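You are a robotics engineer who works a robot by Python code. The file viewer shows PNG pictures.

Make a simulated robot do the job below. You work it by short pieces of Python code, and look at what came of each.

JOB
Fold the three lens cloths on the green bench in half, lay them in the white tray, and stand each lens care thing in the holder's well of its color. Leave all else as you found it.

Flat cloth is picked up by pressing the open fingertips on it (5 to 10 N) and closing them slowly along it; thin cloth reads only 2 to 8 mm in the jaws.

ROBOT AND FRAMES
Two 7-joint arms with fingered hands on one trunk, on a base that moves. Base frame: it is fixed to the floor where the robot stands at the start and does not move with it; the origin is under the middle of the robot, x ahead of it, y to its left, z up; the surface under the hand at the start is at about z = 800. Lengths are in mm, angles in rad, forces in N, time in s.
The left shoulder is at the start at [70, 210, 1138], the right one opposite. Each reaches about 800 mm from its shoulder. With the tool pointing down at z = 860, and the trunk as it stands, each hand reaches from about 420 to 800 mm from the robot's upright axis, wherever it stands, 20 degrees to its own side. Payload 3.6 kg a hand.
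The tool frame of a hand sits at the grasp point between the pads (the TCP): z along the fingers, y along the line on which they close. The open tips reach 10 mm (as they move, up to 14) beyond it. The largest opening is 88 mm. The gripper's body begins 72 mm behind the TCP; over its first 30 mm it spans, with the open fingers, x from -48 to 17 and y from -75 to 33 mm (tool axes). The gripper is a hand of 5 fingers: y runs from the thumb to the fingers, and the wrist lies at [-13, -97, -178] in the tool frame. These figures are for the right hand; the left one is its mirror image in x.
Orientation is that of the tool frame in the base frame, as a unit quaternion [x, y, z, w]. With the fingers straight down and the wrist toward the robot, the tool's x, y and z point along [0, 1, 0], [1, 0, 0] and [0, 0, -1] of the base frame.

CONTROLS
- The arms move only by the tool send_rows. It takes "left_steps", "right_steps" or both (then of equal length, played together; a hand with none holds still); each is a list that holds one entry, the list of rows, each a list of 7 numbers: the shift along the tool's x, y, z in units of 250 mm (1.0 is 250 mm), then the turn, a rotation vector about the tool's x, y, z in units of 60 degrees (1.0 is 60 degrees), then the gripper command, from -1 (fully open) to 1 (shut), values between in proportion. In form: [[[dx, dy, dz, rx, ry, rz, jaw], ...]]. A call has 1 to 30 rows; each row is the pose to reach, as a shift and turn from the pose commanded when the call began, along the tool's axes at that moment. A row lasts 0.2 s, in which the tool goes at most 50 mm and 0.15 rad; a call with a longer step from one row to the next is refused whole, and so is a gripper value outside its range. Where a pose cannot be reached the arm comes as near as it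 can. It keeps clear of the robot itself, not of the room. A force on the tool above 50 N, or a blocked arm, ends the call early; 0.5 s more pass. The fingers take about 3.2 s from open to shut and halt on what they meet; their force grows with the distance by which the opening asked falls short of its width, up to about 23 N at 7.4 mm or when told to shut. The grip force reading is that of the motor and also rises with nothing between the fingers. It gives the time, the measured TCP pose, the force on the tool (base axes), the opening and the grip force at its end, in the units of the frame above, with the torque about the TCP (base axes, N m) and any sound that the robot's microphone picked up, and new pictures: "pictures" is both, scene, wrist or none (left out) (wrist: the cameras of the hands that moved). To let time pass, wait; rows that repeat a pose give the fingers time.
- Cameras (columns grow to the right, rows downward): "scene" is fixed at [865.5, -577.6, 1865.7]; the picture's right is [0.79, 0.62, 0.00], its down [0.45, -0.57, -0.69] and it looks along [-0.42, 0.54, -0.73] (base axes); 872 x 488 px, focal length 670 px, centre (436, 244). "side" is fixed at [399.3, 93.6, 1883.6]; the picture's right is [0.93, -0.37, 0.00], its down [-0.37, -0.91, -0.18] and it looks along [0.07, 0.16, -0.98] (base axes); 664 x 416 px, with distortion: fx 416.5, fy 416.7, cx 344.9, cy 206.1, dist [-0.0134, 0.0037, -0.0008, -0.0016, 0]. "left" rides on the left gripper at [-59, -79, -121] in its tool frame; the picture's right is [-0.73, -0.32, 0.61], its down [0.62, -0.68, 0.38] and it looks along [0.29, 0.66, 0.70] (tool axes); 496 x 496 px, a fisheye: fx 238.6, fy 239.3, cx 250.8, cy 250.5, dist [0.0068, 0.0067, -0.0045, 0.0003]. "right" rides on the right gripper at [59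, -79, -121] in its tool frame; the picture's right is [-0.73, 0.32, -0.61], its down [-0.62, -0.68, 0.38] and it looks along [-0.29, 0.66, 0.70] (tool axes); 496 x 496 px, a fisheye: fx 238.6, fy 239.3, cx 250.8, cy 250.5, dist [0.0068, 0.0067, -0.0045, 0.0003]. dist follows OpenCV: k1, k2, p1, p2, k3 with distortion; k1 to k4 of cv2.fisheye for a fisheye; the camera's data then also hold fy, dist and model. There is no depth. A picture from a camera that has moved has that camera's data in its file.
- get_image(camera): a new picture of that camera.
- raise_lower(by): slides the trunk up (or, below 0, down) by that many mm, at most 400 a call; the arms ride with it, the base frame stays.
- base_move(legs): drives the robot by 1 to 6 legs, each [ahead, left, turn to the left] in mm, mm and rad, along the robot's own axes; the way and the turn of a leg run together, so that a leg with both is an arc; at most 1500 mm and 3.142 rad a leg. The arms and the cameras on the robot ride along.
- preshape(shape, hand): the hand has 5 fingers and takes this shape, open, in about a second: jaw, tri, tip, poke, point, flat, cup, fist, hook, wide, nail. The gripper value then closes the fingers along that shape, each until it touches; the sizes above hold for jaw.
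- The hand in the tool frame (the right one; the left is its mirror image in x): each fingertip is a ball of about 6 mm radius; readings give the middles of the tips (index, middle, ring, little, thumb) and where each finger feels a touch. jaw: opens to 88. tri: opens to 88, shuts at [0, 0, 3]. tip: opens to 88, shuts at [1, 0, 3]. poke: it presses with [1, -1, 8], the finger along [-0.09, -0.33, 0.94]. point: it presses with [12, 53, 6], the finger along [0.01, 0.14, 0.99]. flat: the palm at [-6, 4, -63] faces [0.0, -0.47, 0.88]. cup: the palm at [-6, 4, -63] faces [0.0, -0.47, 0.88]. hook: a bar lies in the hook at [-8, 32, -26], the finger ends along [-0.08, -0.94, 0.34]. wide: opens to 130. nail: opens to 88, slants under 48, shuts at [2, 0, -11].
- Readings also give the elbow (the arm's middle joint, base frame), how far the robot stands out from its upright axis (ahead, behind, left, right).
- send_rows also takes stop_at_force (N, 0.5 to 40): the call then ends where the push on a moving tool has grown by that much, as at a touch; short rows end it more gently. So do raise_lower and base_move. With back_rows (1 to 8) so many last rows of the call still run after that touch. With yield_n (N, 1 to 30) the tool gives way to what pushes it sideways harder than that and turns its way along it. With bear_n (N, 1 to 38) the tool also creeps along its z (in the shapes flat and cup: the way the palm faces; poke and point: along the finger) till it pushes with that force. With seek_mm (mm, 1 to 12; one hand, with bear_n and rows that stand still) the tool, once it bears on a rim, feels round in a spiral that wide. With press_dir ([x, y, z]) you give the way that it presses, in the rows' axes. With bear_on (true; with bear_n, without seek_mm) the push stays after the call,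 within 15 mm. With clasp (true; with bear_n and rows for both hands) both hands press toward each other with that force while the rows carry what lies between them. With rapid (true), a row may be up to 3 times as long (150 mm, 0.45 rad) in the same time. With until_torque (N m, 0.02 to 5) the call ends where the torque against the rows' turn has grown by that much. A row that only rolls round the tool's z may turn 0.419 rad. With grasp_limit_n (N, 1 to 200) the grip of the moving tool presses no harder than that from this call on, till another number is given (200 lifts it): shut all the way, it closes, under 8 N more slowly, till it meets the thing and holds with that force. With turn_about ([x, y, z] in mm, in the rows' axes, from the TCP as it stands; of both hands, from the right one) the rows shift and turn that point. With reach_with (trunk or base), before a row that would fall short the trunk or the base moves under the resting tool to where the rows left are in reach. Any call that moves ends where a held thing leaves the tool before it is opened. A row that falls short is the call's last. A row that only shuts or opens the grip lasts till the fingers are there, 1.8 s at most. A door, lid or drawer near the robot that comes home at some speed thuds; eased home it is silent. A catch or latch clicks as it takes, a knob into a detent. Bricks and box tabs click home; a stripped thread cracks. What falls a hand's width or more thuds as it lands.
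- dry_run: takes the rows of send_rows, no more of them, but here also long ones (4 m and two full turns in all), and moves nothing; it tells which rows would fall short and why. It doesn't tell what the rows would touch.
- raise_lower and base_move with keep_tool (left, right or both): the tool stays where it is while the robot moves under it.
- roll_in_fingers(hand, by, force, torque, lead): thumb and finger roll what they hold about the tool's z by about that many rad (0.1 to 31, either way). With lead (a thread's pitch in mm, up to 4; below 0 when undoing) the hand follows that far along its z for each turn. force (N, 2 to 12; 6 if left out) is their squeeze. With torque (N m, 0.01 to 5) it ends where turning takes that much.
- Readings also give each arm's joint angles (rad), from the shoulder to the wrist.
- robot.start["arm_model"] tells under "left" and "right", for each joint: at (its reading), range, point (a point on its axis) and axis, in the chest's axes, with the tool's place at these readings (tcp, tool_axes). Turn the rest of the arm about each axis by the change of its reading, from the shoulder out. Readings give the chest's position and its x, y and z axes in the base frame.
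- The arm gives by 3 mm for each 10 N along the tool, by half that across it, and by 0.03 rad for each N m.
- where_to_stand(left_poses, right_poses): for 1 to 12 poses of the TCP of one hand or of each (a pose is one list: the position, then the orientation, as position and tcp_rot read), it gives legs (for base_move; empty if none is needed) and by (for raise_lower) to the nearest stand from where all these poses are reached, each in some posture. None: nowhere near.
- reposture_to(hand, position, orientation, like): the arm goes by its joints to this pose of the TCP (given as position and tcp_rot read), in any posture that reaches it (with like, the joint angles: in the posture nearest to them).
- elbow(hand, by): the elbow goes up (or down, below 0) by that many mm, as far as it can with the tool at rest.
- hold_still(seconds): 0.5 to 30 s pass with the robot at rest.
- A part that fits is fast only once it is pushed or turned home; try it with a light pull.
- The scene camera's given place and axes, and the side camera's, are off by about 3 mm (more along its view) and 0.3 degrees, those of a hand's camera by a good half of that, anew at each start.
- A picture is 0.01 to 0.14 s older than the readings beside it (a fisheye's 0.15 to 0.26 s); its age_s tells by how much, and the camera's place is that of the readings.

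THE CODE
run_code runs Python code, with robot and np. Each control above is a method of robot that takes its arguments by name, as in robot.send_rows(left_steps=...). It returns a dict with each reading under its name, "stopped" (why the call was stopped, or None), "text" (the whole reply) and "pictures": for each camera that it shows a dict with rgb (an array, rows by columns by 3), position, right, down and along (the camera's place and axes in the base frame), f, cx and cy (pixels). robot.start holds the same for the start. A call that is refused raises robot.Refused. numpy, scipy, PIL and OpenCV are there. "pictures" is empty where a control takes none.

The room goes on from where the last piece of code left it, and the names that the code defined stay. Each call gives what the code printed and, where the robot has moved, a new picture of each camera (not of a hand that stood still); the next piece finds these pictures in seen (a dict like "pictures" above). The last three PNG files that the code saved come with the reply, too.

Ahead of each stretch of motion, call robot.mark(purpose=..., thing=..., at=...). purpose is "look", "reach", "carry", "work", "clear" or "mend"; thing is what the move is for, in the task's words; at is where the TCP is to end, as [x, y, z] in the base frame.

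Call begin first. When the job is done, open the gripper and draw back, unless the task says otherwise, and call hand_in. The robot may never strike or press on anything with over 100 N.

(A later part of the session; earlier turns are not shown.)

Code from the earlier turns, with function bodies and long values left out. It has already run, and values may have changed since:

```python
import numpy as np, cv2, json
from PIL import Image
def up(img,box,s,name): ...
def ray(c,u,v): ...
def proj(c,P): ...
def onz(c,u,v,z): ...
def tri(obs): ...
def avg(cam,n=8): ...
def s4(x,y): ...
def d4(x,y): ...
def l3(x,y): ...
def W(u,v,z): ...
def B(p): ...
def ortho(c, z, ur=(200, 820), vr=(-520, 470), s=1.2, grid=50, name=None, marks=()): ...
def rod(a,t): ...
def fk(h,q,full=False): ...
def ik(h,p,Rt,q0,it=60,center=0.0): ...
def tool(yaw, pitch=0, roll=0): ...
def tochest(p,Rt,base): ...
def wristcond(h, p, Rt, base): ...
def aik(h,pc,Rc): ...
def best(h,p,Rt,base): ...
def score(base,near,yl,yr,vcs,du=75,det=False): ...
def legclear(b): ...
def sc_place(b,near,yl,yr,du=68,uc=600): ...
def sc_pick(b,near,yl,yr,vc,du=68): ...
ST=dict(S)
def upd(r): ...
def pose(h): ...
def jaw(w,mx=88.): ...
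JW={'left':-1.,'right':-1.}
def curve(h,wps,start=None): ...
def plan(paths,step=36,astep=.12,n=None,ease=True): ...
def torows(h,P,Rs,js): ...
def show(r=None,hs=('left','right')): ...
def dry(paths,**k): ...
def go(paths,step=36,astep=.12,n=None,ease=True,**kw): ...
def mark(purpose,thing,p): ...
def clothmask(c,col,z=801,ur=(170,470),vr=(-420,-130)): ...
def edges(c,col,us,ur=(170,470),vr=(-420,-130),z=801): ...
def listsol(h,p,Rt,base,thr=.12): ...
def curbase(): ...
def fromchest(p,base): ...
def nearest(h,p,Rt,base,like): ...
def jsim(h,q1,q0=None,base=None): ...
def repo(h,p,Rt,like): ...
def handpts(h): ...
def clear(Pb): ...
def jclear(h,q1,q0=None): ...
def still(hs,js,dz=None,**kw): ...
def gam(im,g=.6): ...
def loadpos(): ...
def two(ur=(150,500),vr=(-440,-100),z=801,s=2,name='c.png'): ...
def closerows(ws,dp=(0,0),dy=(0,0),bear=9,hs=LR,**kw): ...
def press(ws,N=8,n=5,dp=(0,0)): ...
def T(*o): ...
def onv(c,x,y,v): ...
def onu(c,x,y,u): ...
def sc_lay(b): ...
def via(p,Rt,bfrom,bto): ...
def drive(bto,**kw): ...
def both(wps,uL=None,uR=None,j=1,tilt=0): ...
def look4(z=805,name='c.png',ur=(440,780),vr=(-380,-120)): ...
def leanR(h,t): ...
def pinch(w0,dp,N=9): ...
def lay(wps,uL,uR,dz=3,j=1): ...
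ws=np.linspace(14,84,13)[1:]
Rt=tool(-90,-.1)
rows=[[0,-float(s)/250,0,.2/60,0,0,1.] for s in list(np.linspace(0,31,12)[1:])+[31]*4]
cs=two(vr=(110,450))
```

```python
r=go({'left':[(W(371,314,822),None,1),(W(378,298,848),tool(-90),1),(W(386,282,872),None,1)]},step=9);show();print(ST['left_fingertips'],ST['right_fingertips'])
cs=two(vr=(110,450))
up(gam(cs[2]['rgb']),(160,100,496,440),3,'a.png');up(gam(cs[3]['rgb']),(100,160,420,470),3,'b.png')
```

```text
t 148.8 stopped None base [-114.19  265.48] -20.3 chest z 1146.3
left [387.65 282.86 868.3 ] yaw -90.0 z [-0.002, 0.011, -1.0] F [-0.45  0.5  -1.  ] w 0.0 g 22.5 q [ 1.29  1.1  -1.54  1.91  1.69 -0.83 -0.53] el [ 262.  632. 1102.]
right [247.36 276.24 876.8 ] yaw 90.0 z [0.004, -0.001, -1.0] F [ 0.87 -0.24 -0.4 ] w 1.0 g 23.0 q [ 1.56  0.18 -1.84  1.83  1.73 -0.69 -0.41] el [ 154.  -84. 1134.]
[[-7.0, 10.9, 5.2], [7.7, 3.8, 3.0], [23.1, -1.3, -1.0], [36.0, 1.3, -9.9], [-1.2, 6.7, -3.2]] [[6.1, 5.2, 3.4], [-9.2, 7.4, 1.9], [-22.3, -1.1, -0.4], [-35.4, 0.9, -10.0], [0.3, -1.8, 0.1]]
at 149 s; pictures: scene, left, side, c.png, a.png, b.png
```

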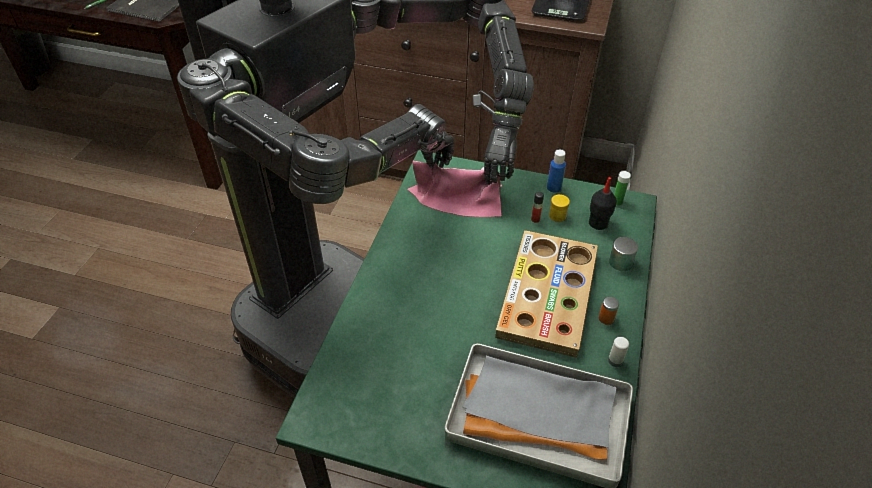

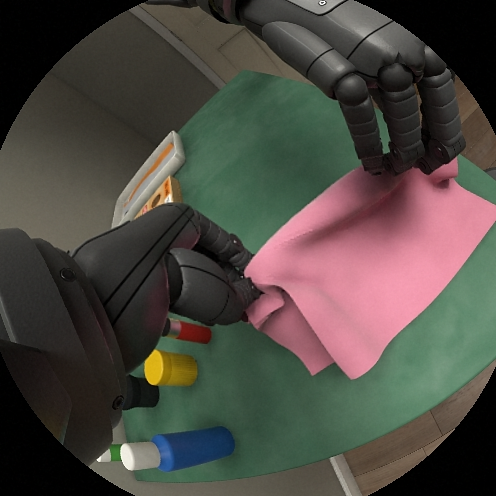

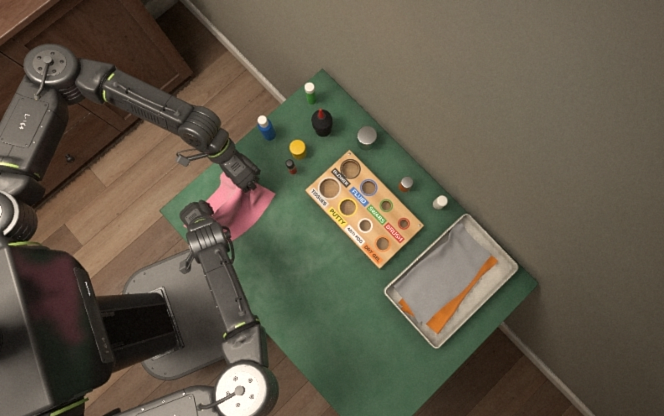

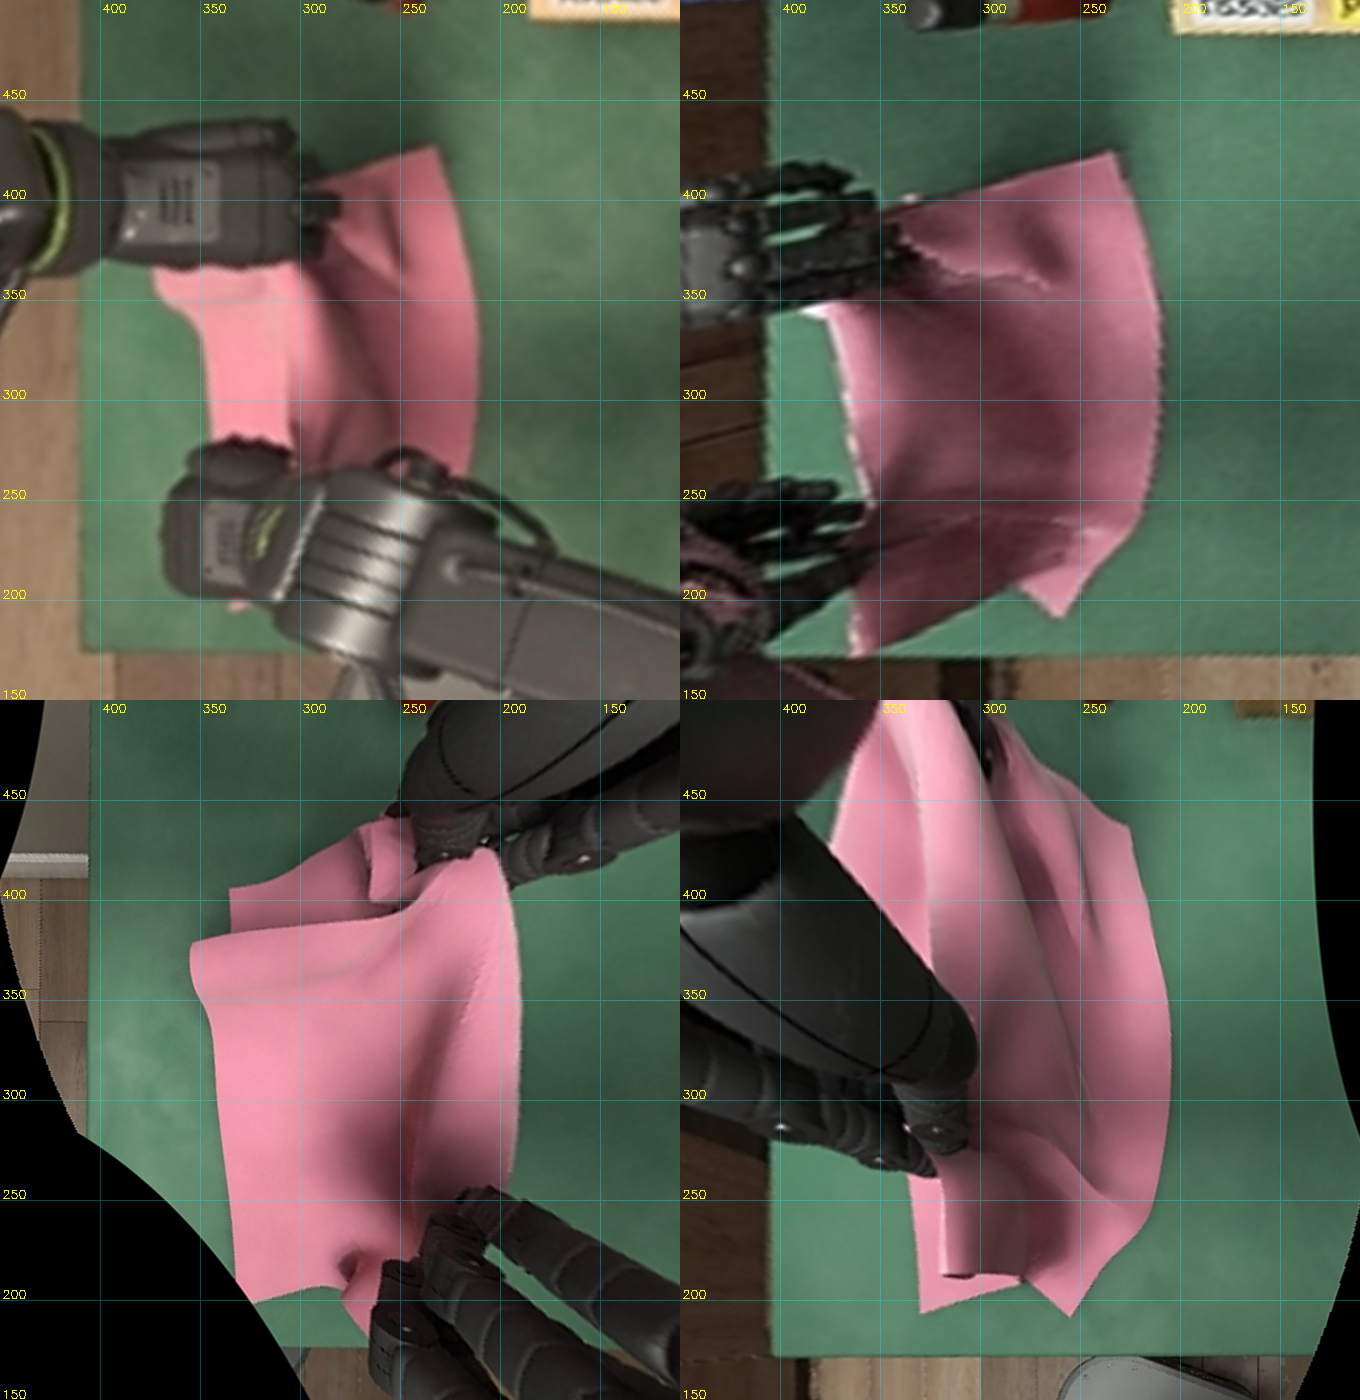

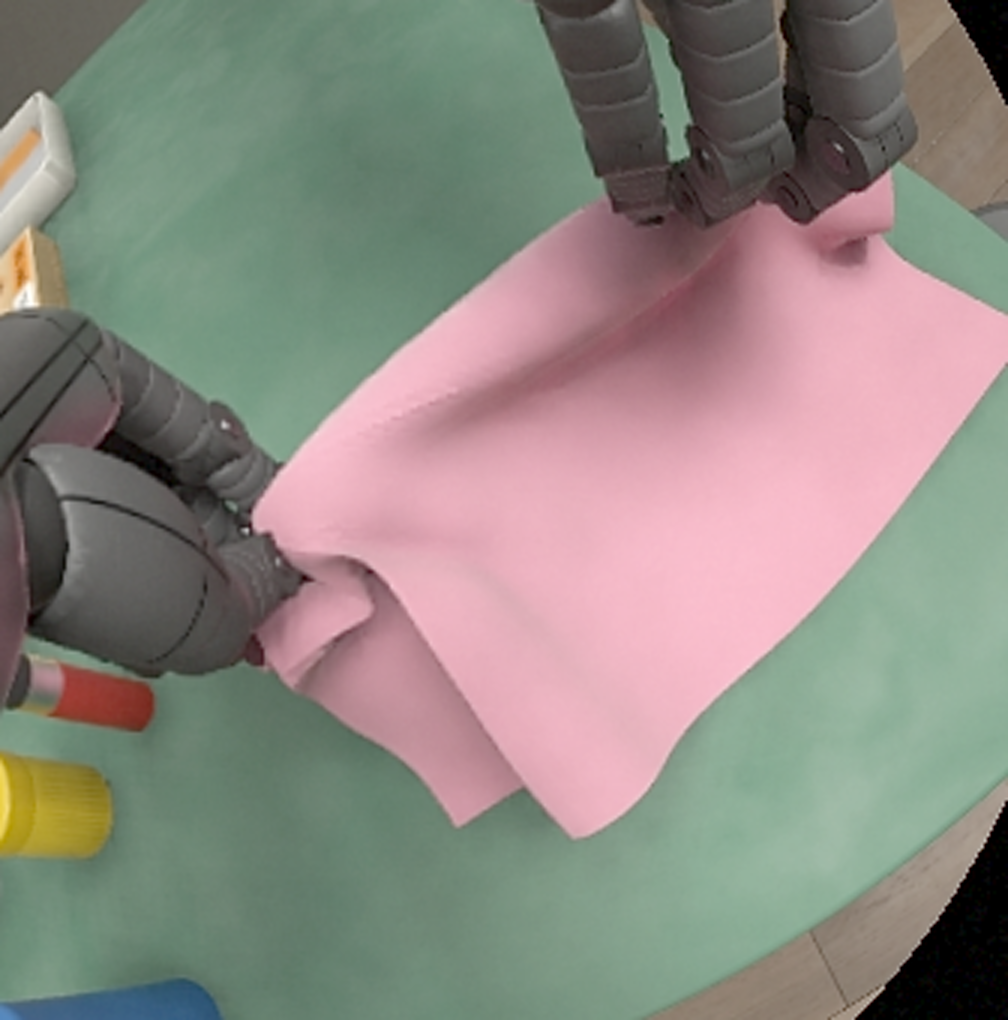

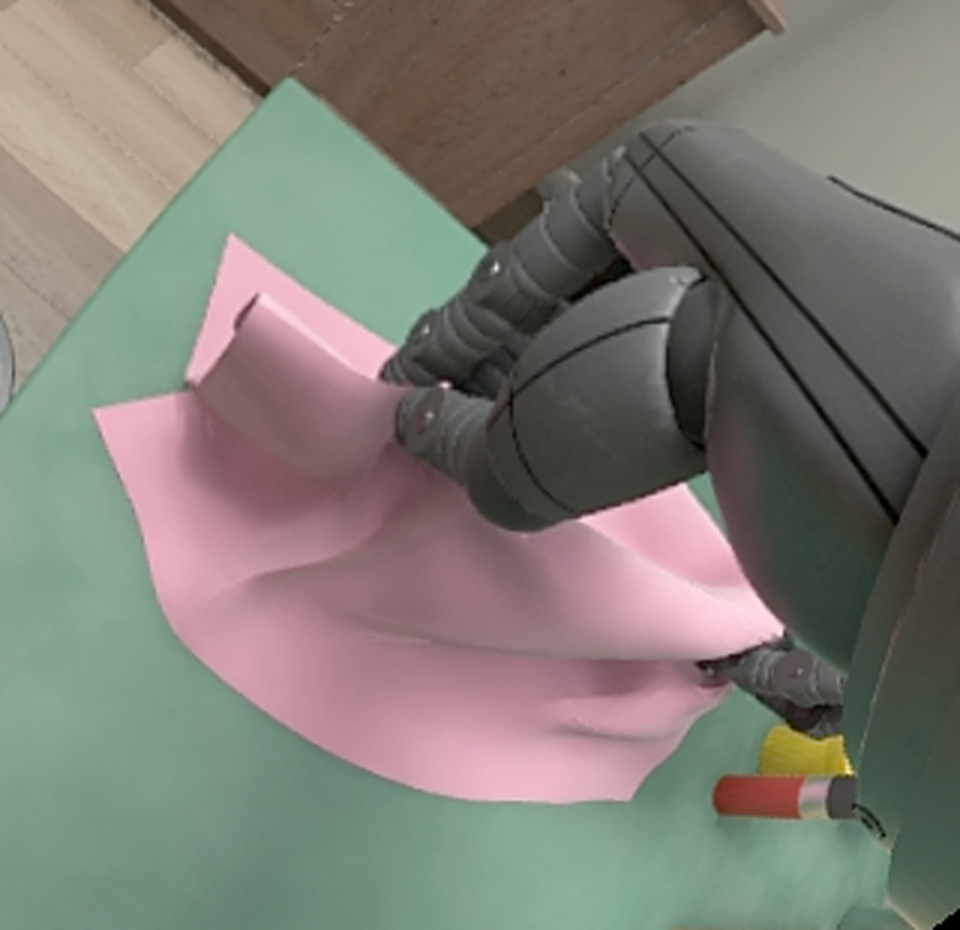

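```python
mark('work','pink lens cloth',W(318,278,965))
r=go({'left':[(W(391,280,900),None,1),(W(393,280,962),None,1)],'right':[(W(247,277,908),None,1),(W(247,277,970),None,1)]},step=12);show();print(ST['left_fingertips'],ST['right_fingertips'])
cs=[avg(k,3) for k in('side','scene','left','right')]
up(gam(cs[1]['rgb'],.8),(390,100,550,240),6,'a.png');up(gam(cs[3]['rgb'],.8),(110,200,400,440),3.5,'b.png');up(gam(cs[2]['rgb'],.8),(180,110,496,420),3.2,'c.png')
```

```text
t 151.3 stopped None base [-114.19  265.48] -20.3 chest z 1146.5
left [392.65 280.56 961.4 ] yaw -90.0 z [-0.002, 0.011, -1.0] F [-1.19  0.26 -0.6 ] w 0.0 g 23.2 q [ 1.46  1.11 -1.46  1.94  1.8  -1.02 -0.46] el [ 265.  633. 1133.]
right [246.84 277.09 970.  ] yaw 90.0 z [0.004, -0.003, -1.0] F [ 1.36 -0.65  0.1 ] w 1.0 g 23.0 q [ 1.7   0.21 -1.69  1.87  1.88 -0.83 -0.37] el [ 149.  -90. 1184.]
[[-7.0, 10.9, 5.2], [7.7, 3.8, 3.0], [23.1, -1.3, -1.0], [36.0, 1.3, -9.9], [-1.2, 6.7, -3.2]] [[6.1, 5.2, 3.4], [-9.2, 7.4, 1.9], [-22.3, -1.1, -0.4], [-35.4, 0.9, -10.0], [0.3, -1.8, 0.1]]
at 152 s; pictures: scene, right, left, side, a.png, b.png, c.png
```

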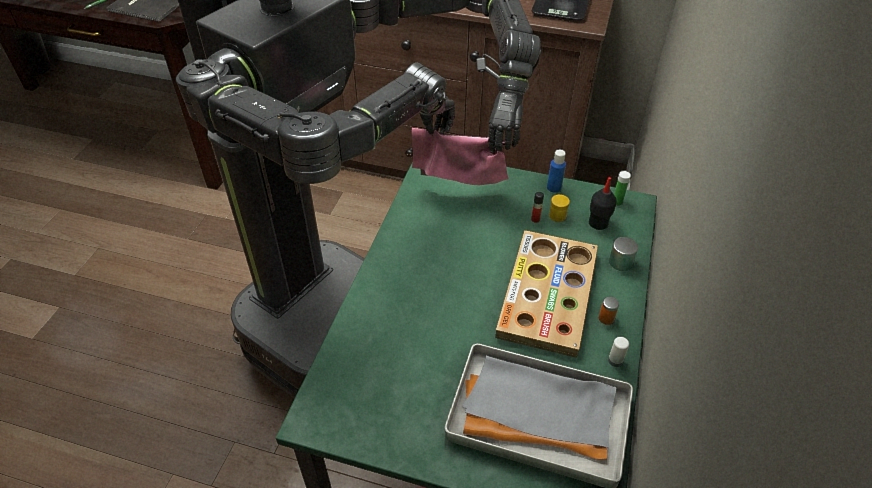

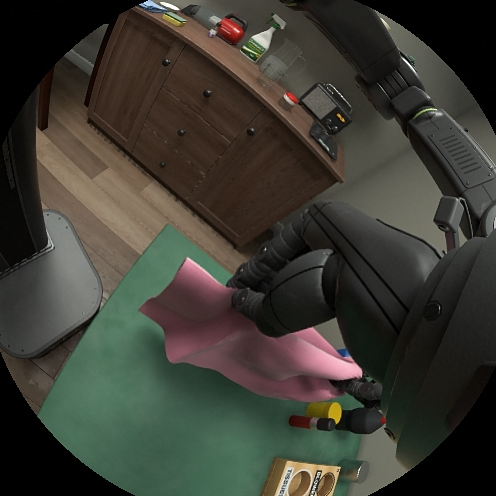

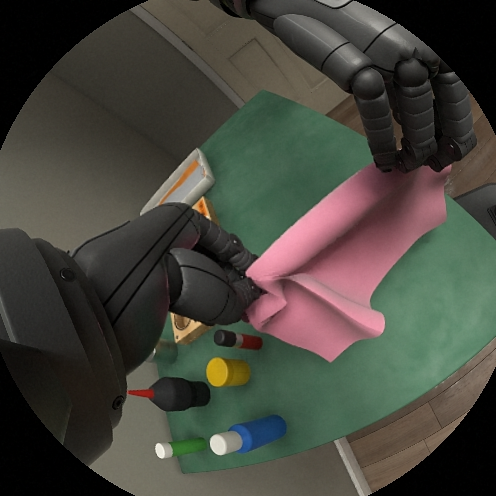

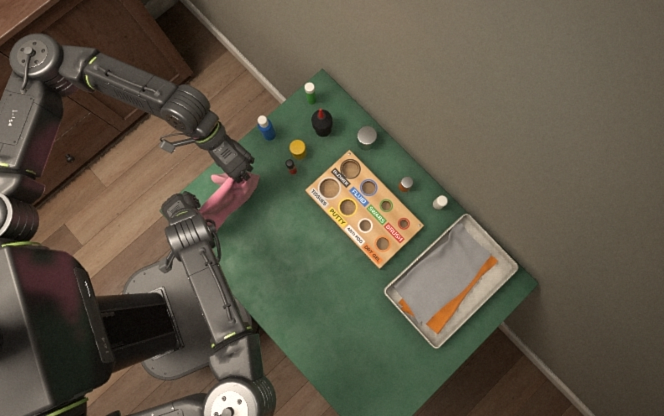

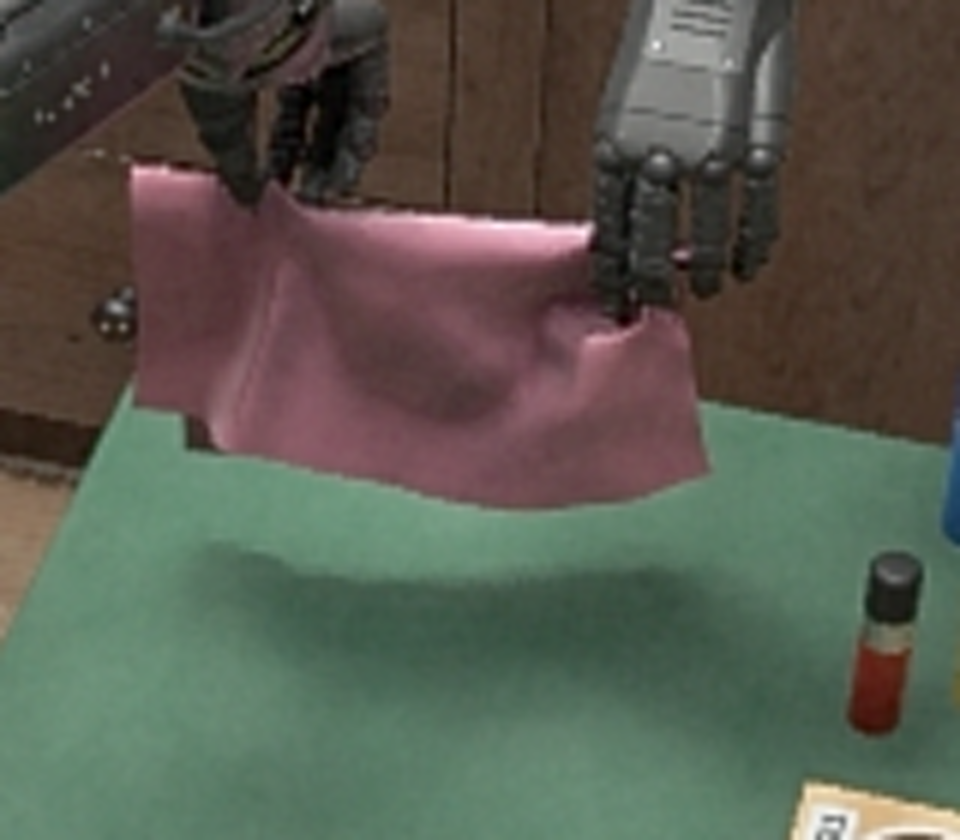

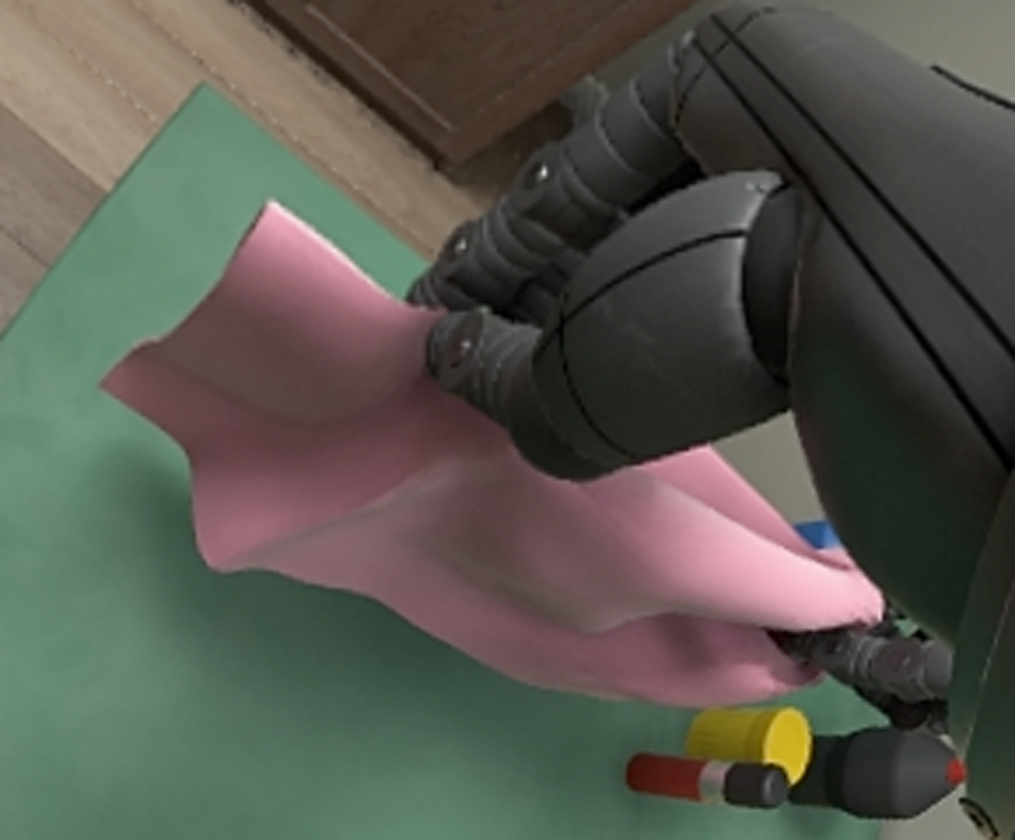

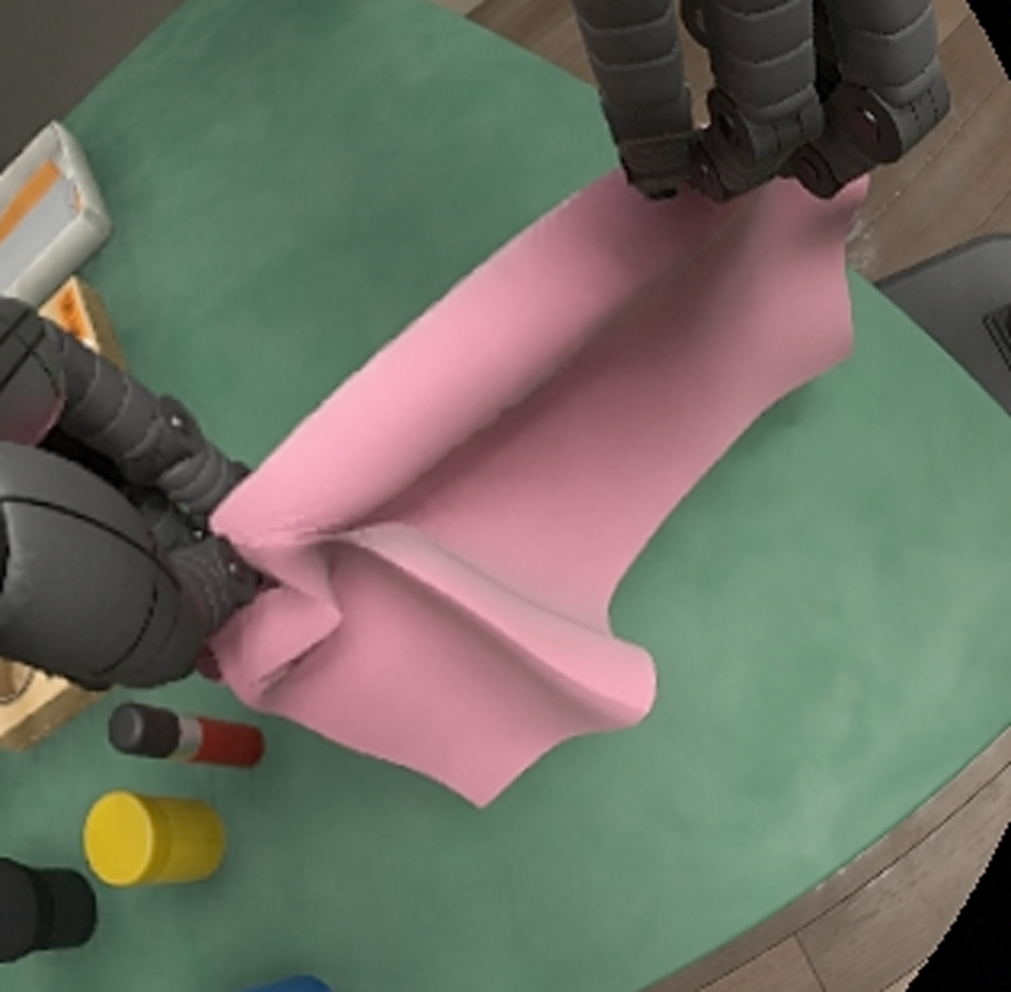

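```python
sdn,scn,lfn,rtn=cs
print('near-right',T((rtn,138.6,310),(scn,412.5,167.5)),'near-left?',T((lfn,446,221.6),(scn,420.8,174.8)))
print('right kink',T((rtn,172,362),(scn,428,175.3)))
print('far-right',[onu(scn,508.3,178.3,u) for u in(420,425,430)])
print('far-left',[onu(lfn,330.6,361.9,u) for u in(400,410,420)], 'left flare',[onv(lfn,384,325,v) for v in(310,320,330)])
Image.fromarray(np.hstack([ortho(sdn,880,ur=(170,470),vr=(180,400),s=2.5),ortho(sdn,832,ur=(430,790),vr=(-380,-120),s=750/360)[:750]])).save('a.png')
```

```text
near-right (array([206. , 258. , 870.7]), np.float64(1.4)) near-left? (array([220.2, 280.9, 833.2]), np.float64(0.6))
right kink (array([252.7, 231.4, 881.4]), np.float64(0.2))
far-right [array([420. , 318.1, 841.3]), array([425., 284., 871.]), array([430. , 249.9, 900.8])]
far-left [array([400. , 327.3, 866.1]), array([410. , 322.3, 832.9]), array([420. , 317.3, 799.7])] left flare [array([345.7, 310. , 761. ]), array([343.5, 320. , 825.8]), array([341.3, 330. , 890.6])]
at 152 s; pictures: a.png
```

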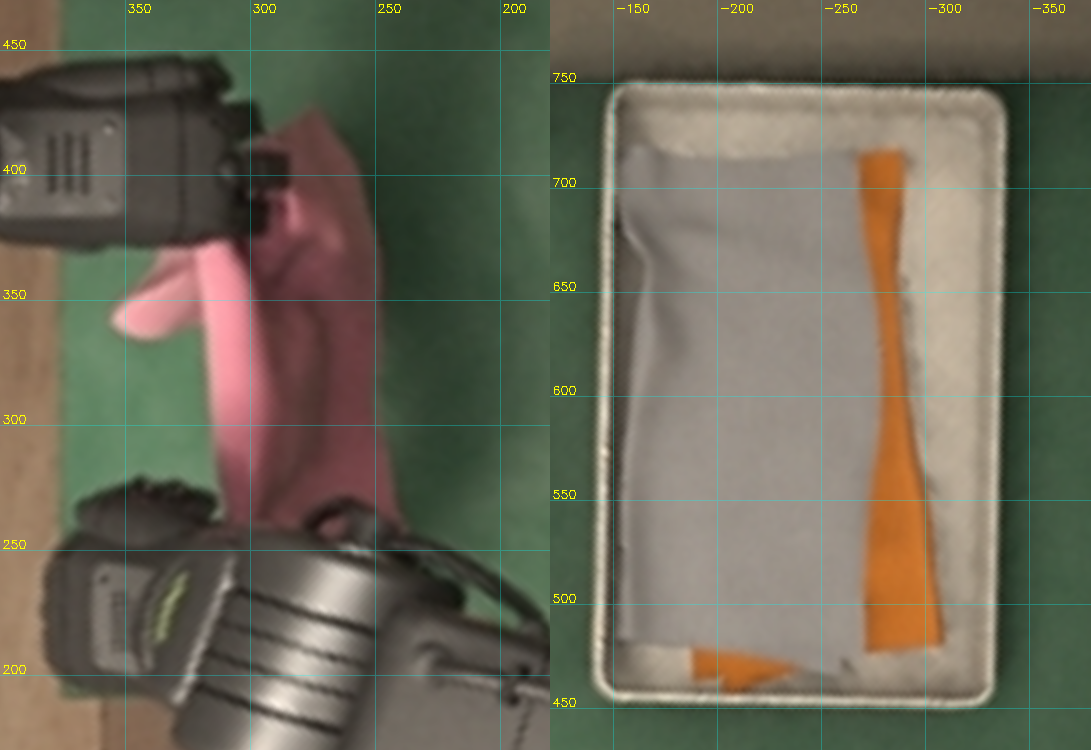

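```python
mark('mend','pink lens cloth',W(395,280,885))
r=go({'left':[(W(393,280,884),None,1)],'right':[(W(249,277,912),None,1)]},step=16)
r=go({'left':[(W(394,279,884),None,jaw(24)),(W(396,278,886),None,jaw(64))]},n=8,ease=False);show()
cs=two(vr=(110,450))
up(gam(cs[2]['rgb'],.8),(160,100,496,440),3,'a.png');up(gam(cs[3]['rgb'],.8),(100,160,420,470),3,'b.png')
```

```text
t 157.4 stopped None base [-114.19  265.48] -20.3 chest z 1146.7
left [395.47 277.61 886.2 ] yaw -90.0 z [0.007, 0.005, -1.0] F [ 0.02 -0.22  0.  ] w 62.4 g 0.1 q [ 1.31  1.09 -1.5   1.9   1.7  -0.87 -0.53] el [ 265.  629. 1105.]
right [249.61 276.75 911.9 ] yaw 90.0 z [0.004, -0.001, -1.0] F [ 1.14 -0.66  0.8 ] w 1.0 g 23.3 q [ 1.61  0.19 -1.79  1.85  1.79 -0.74 -0.4 ] el [ 153.  -86. 1153.]
at 157 s; pictures: scene, right, left, side, c.png, a.png, b.png
```

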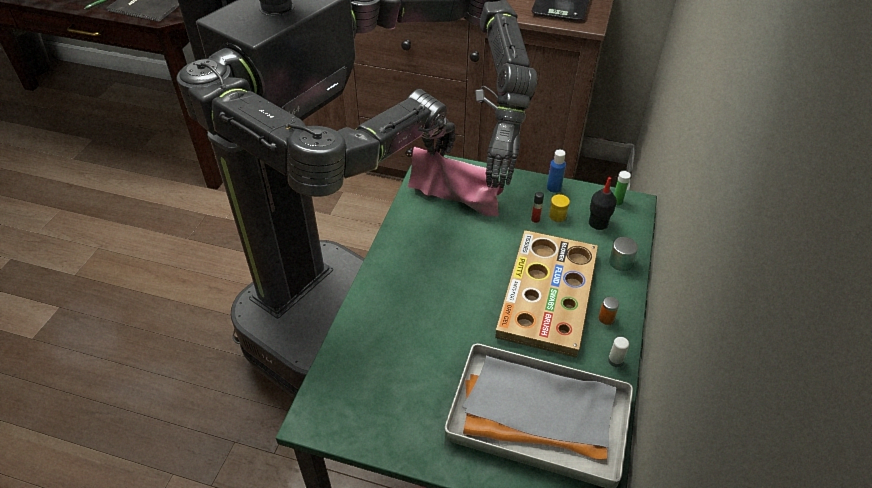

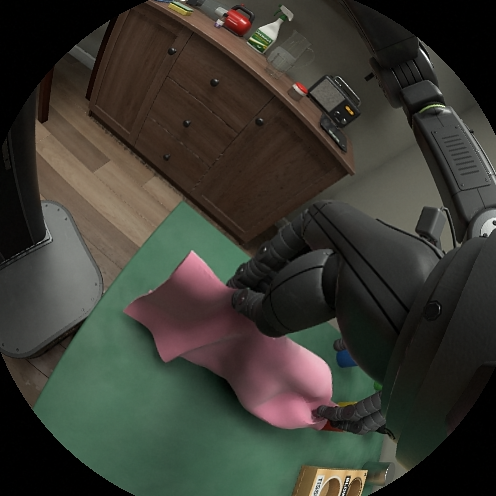

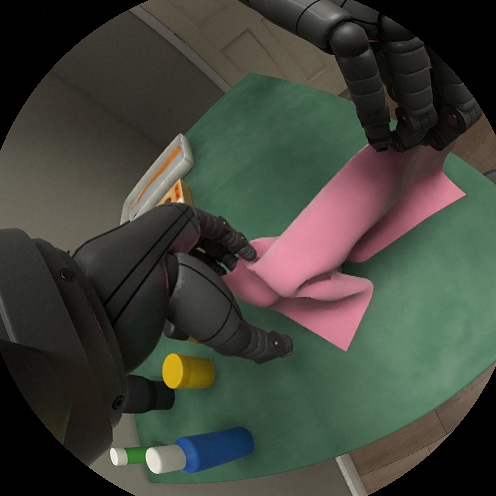

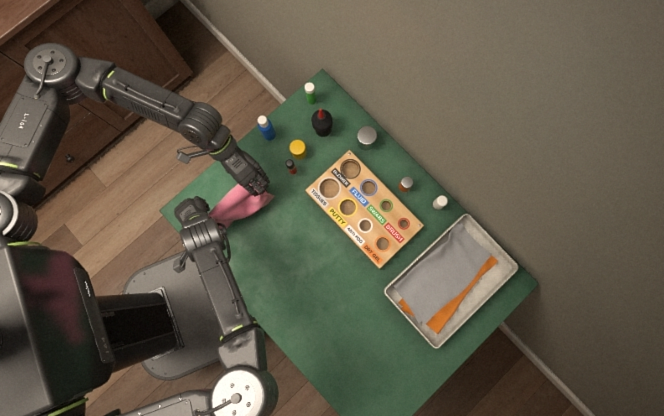

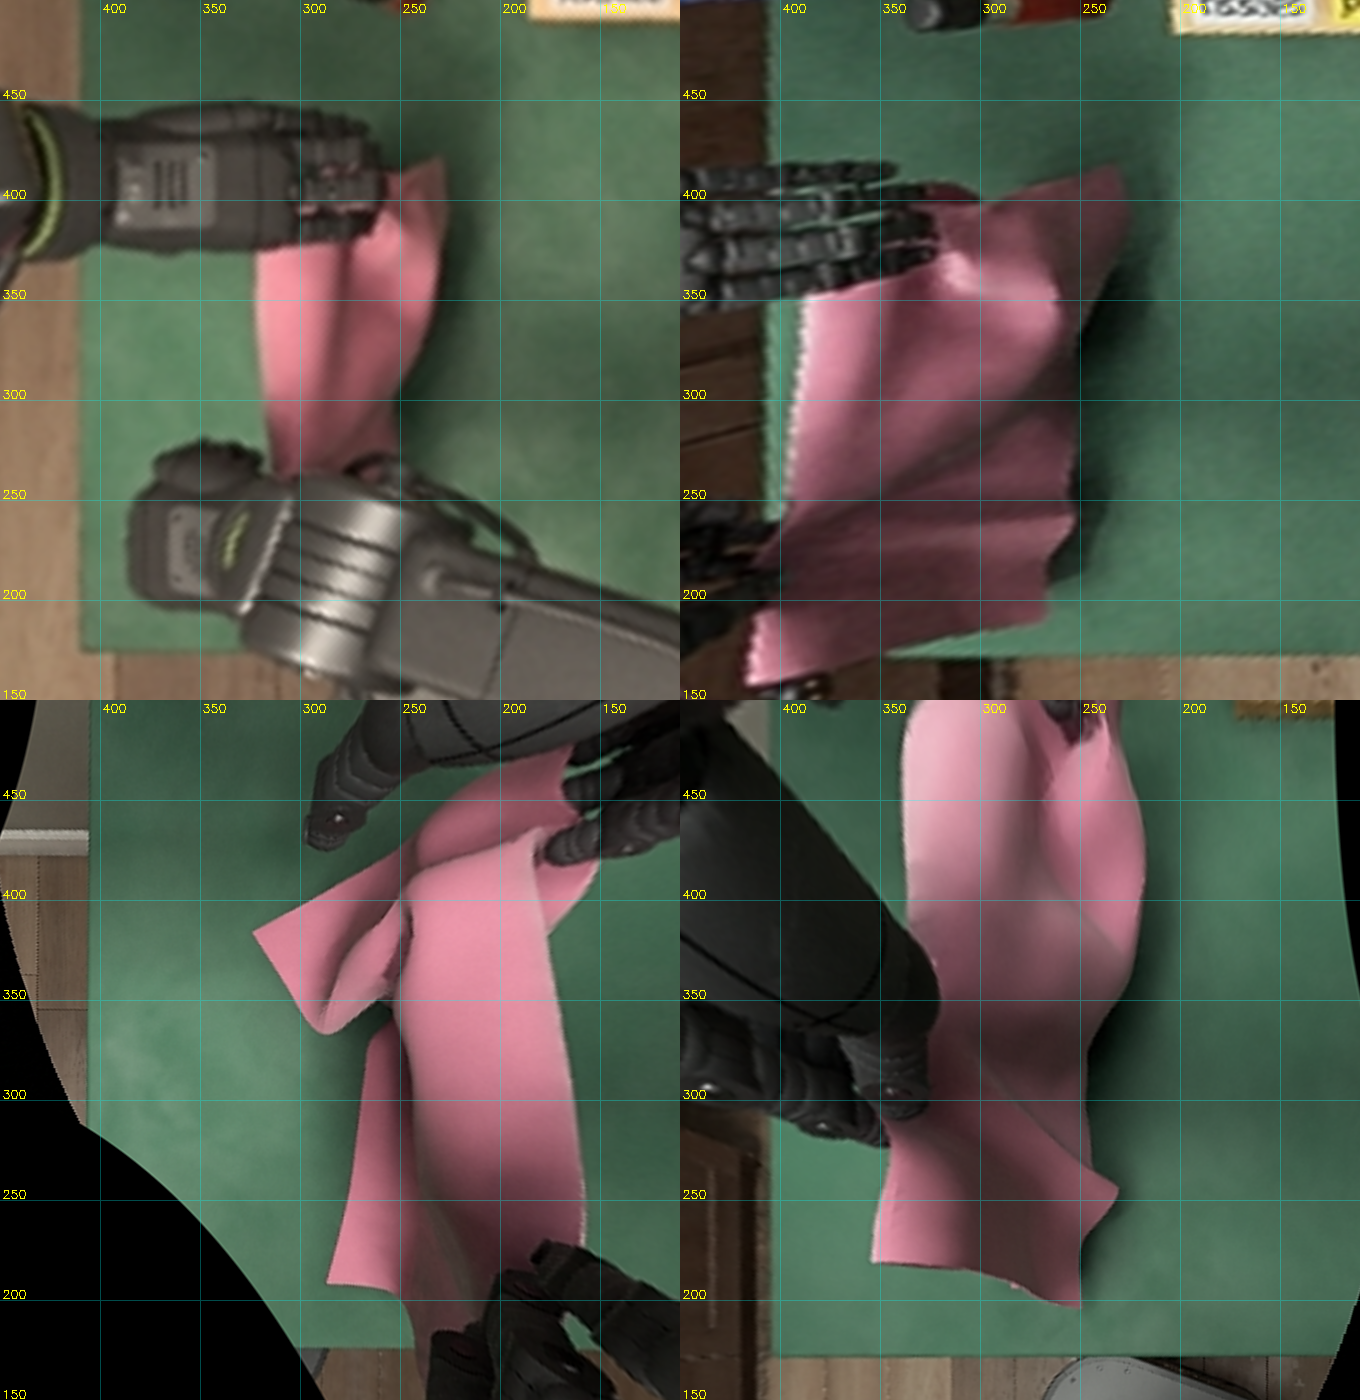

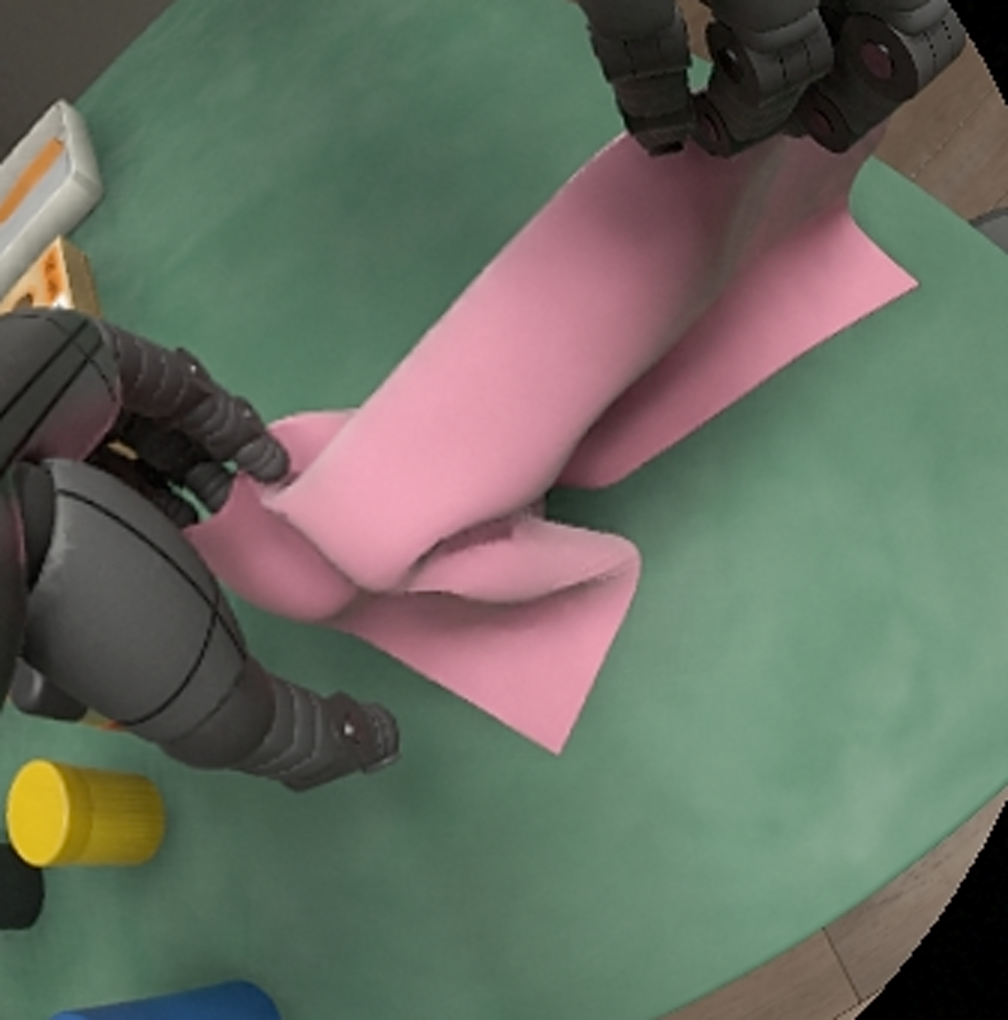

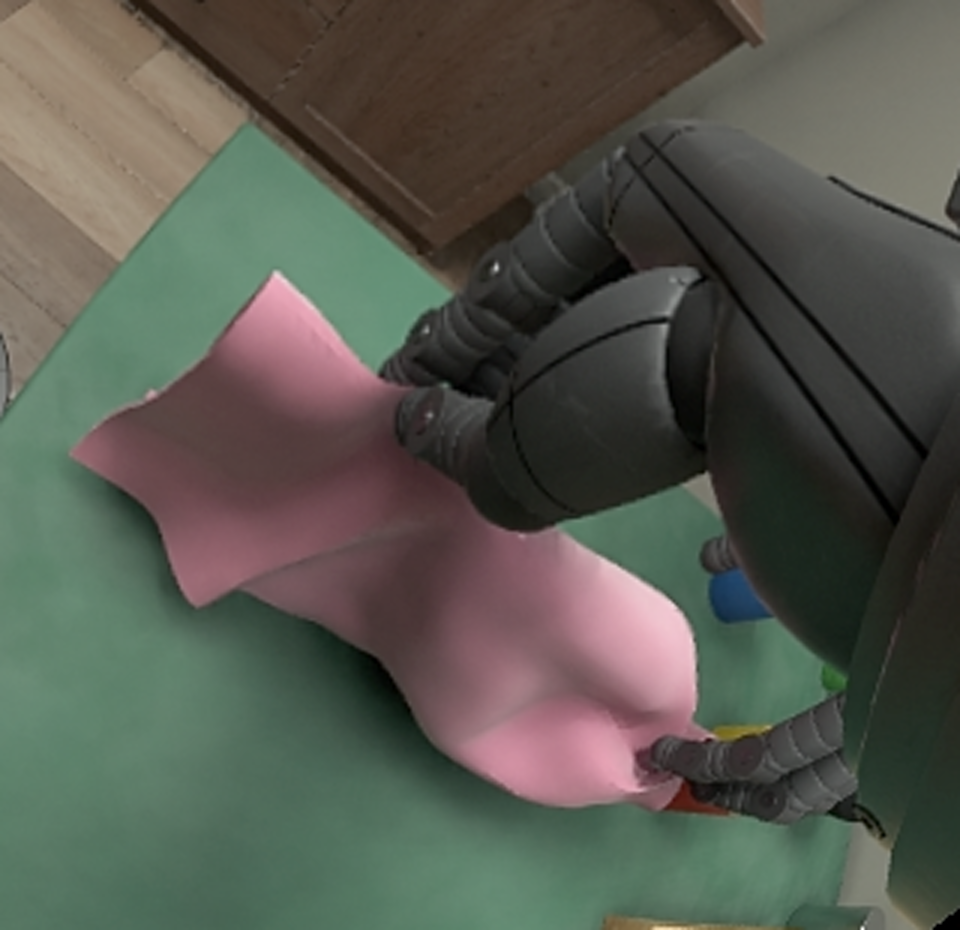

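```python
r=go({'left':[(W(397,266,900),None,jaw(70)),(W(398,262,918),None,jaw(70))]},step=7);show()
cs=two(vr=(110,450))
up(gam(cs[2]['rgb'],.8),(160,100,496,440),3,'a.png');up(gam(cs[3]['rgb'],.8),(100,160,420,470),3,'b.png')
```

```text
t 159.5 stopped None base [-114.19  265.48] -20.3 chest z 1146.8
left [398.77 262.32 918.1 ] yaw -90.0 z [0.007, 0.005, -1.0] F [ 0.13  0.59 -0.9 ] w 69.6 g 0.0 q [ 1.39  1.05 -1.5   1.9   1.72 -0.93 -0.47] el [ 274.  619. 1117.]
right [249.61 276.75 911.9 ] yaw 90.0 z [0.004, -0.001, -1.0] F [ 0.99 -0.5   1.1 ] w 1.0 g 23.2 q [ 1.61  0.19 -1.79  1.84  1.79 -0.74 -0.4 ] el [ 153.  -86. 1153.]
at 160 s; pictures: scene, left, side, c.png, a.png, b.png
```

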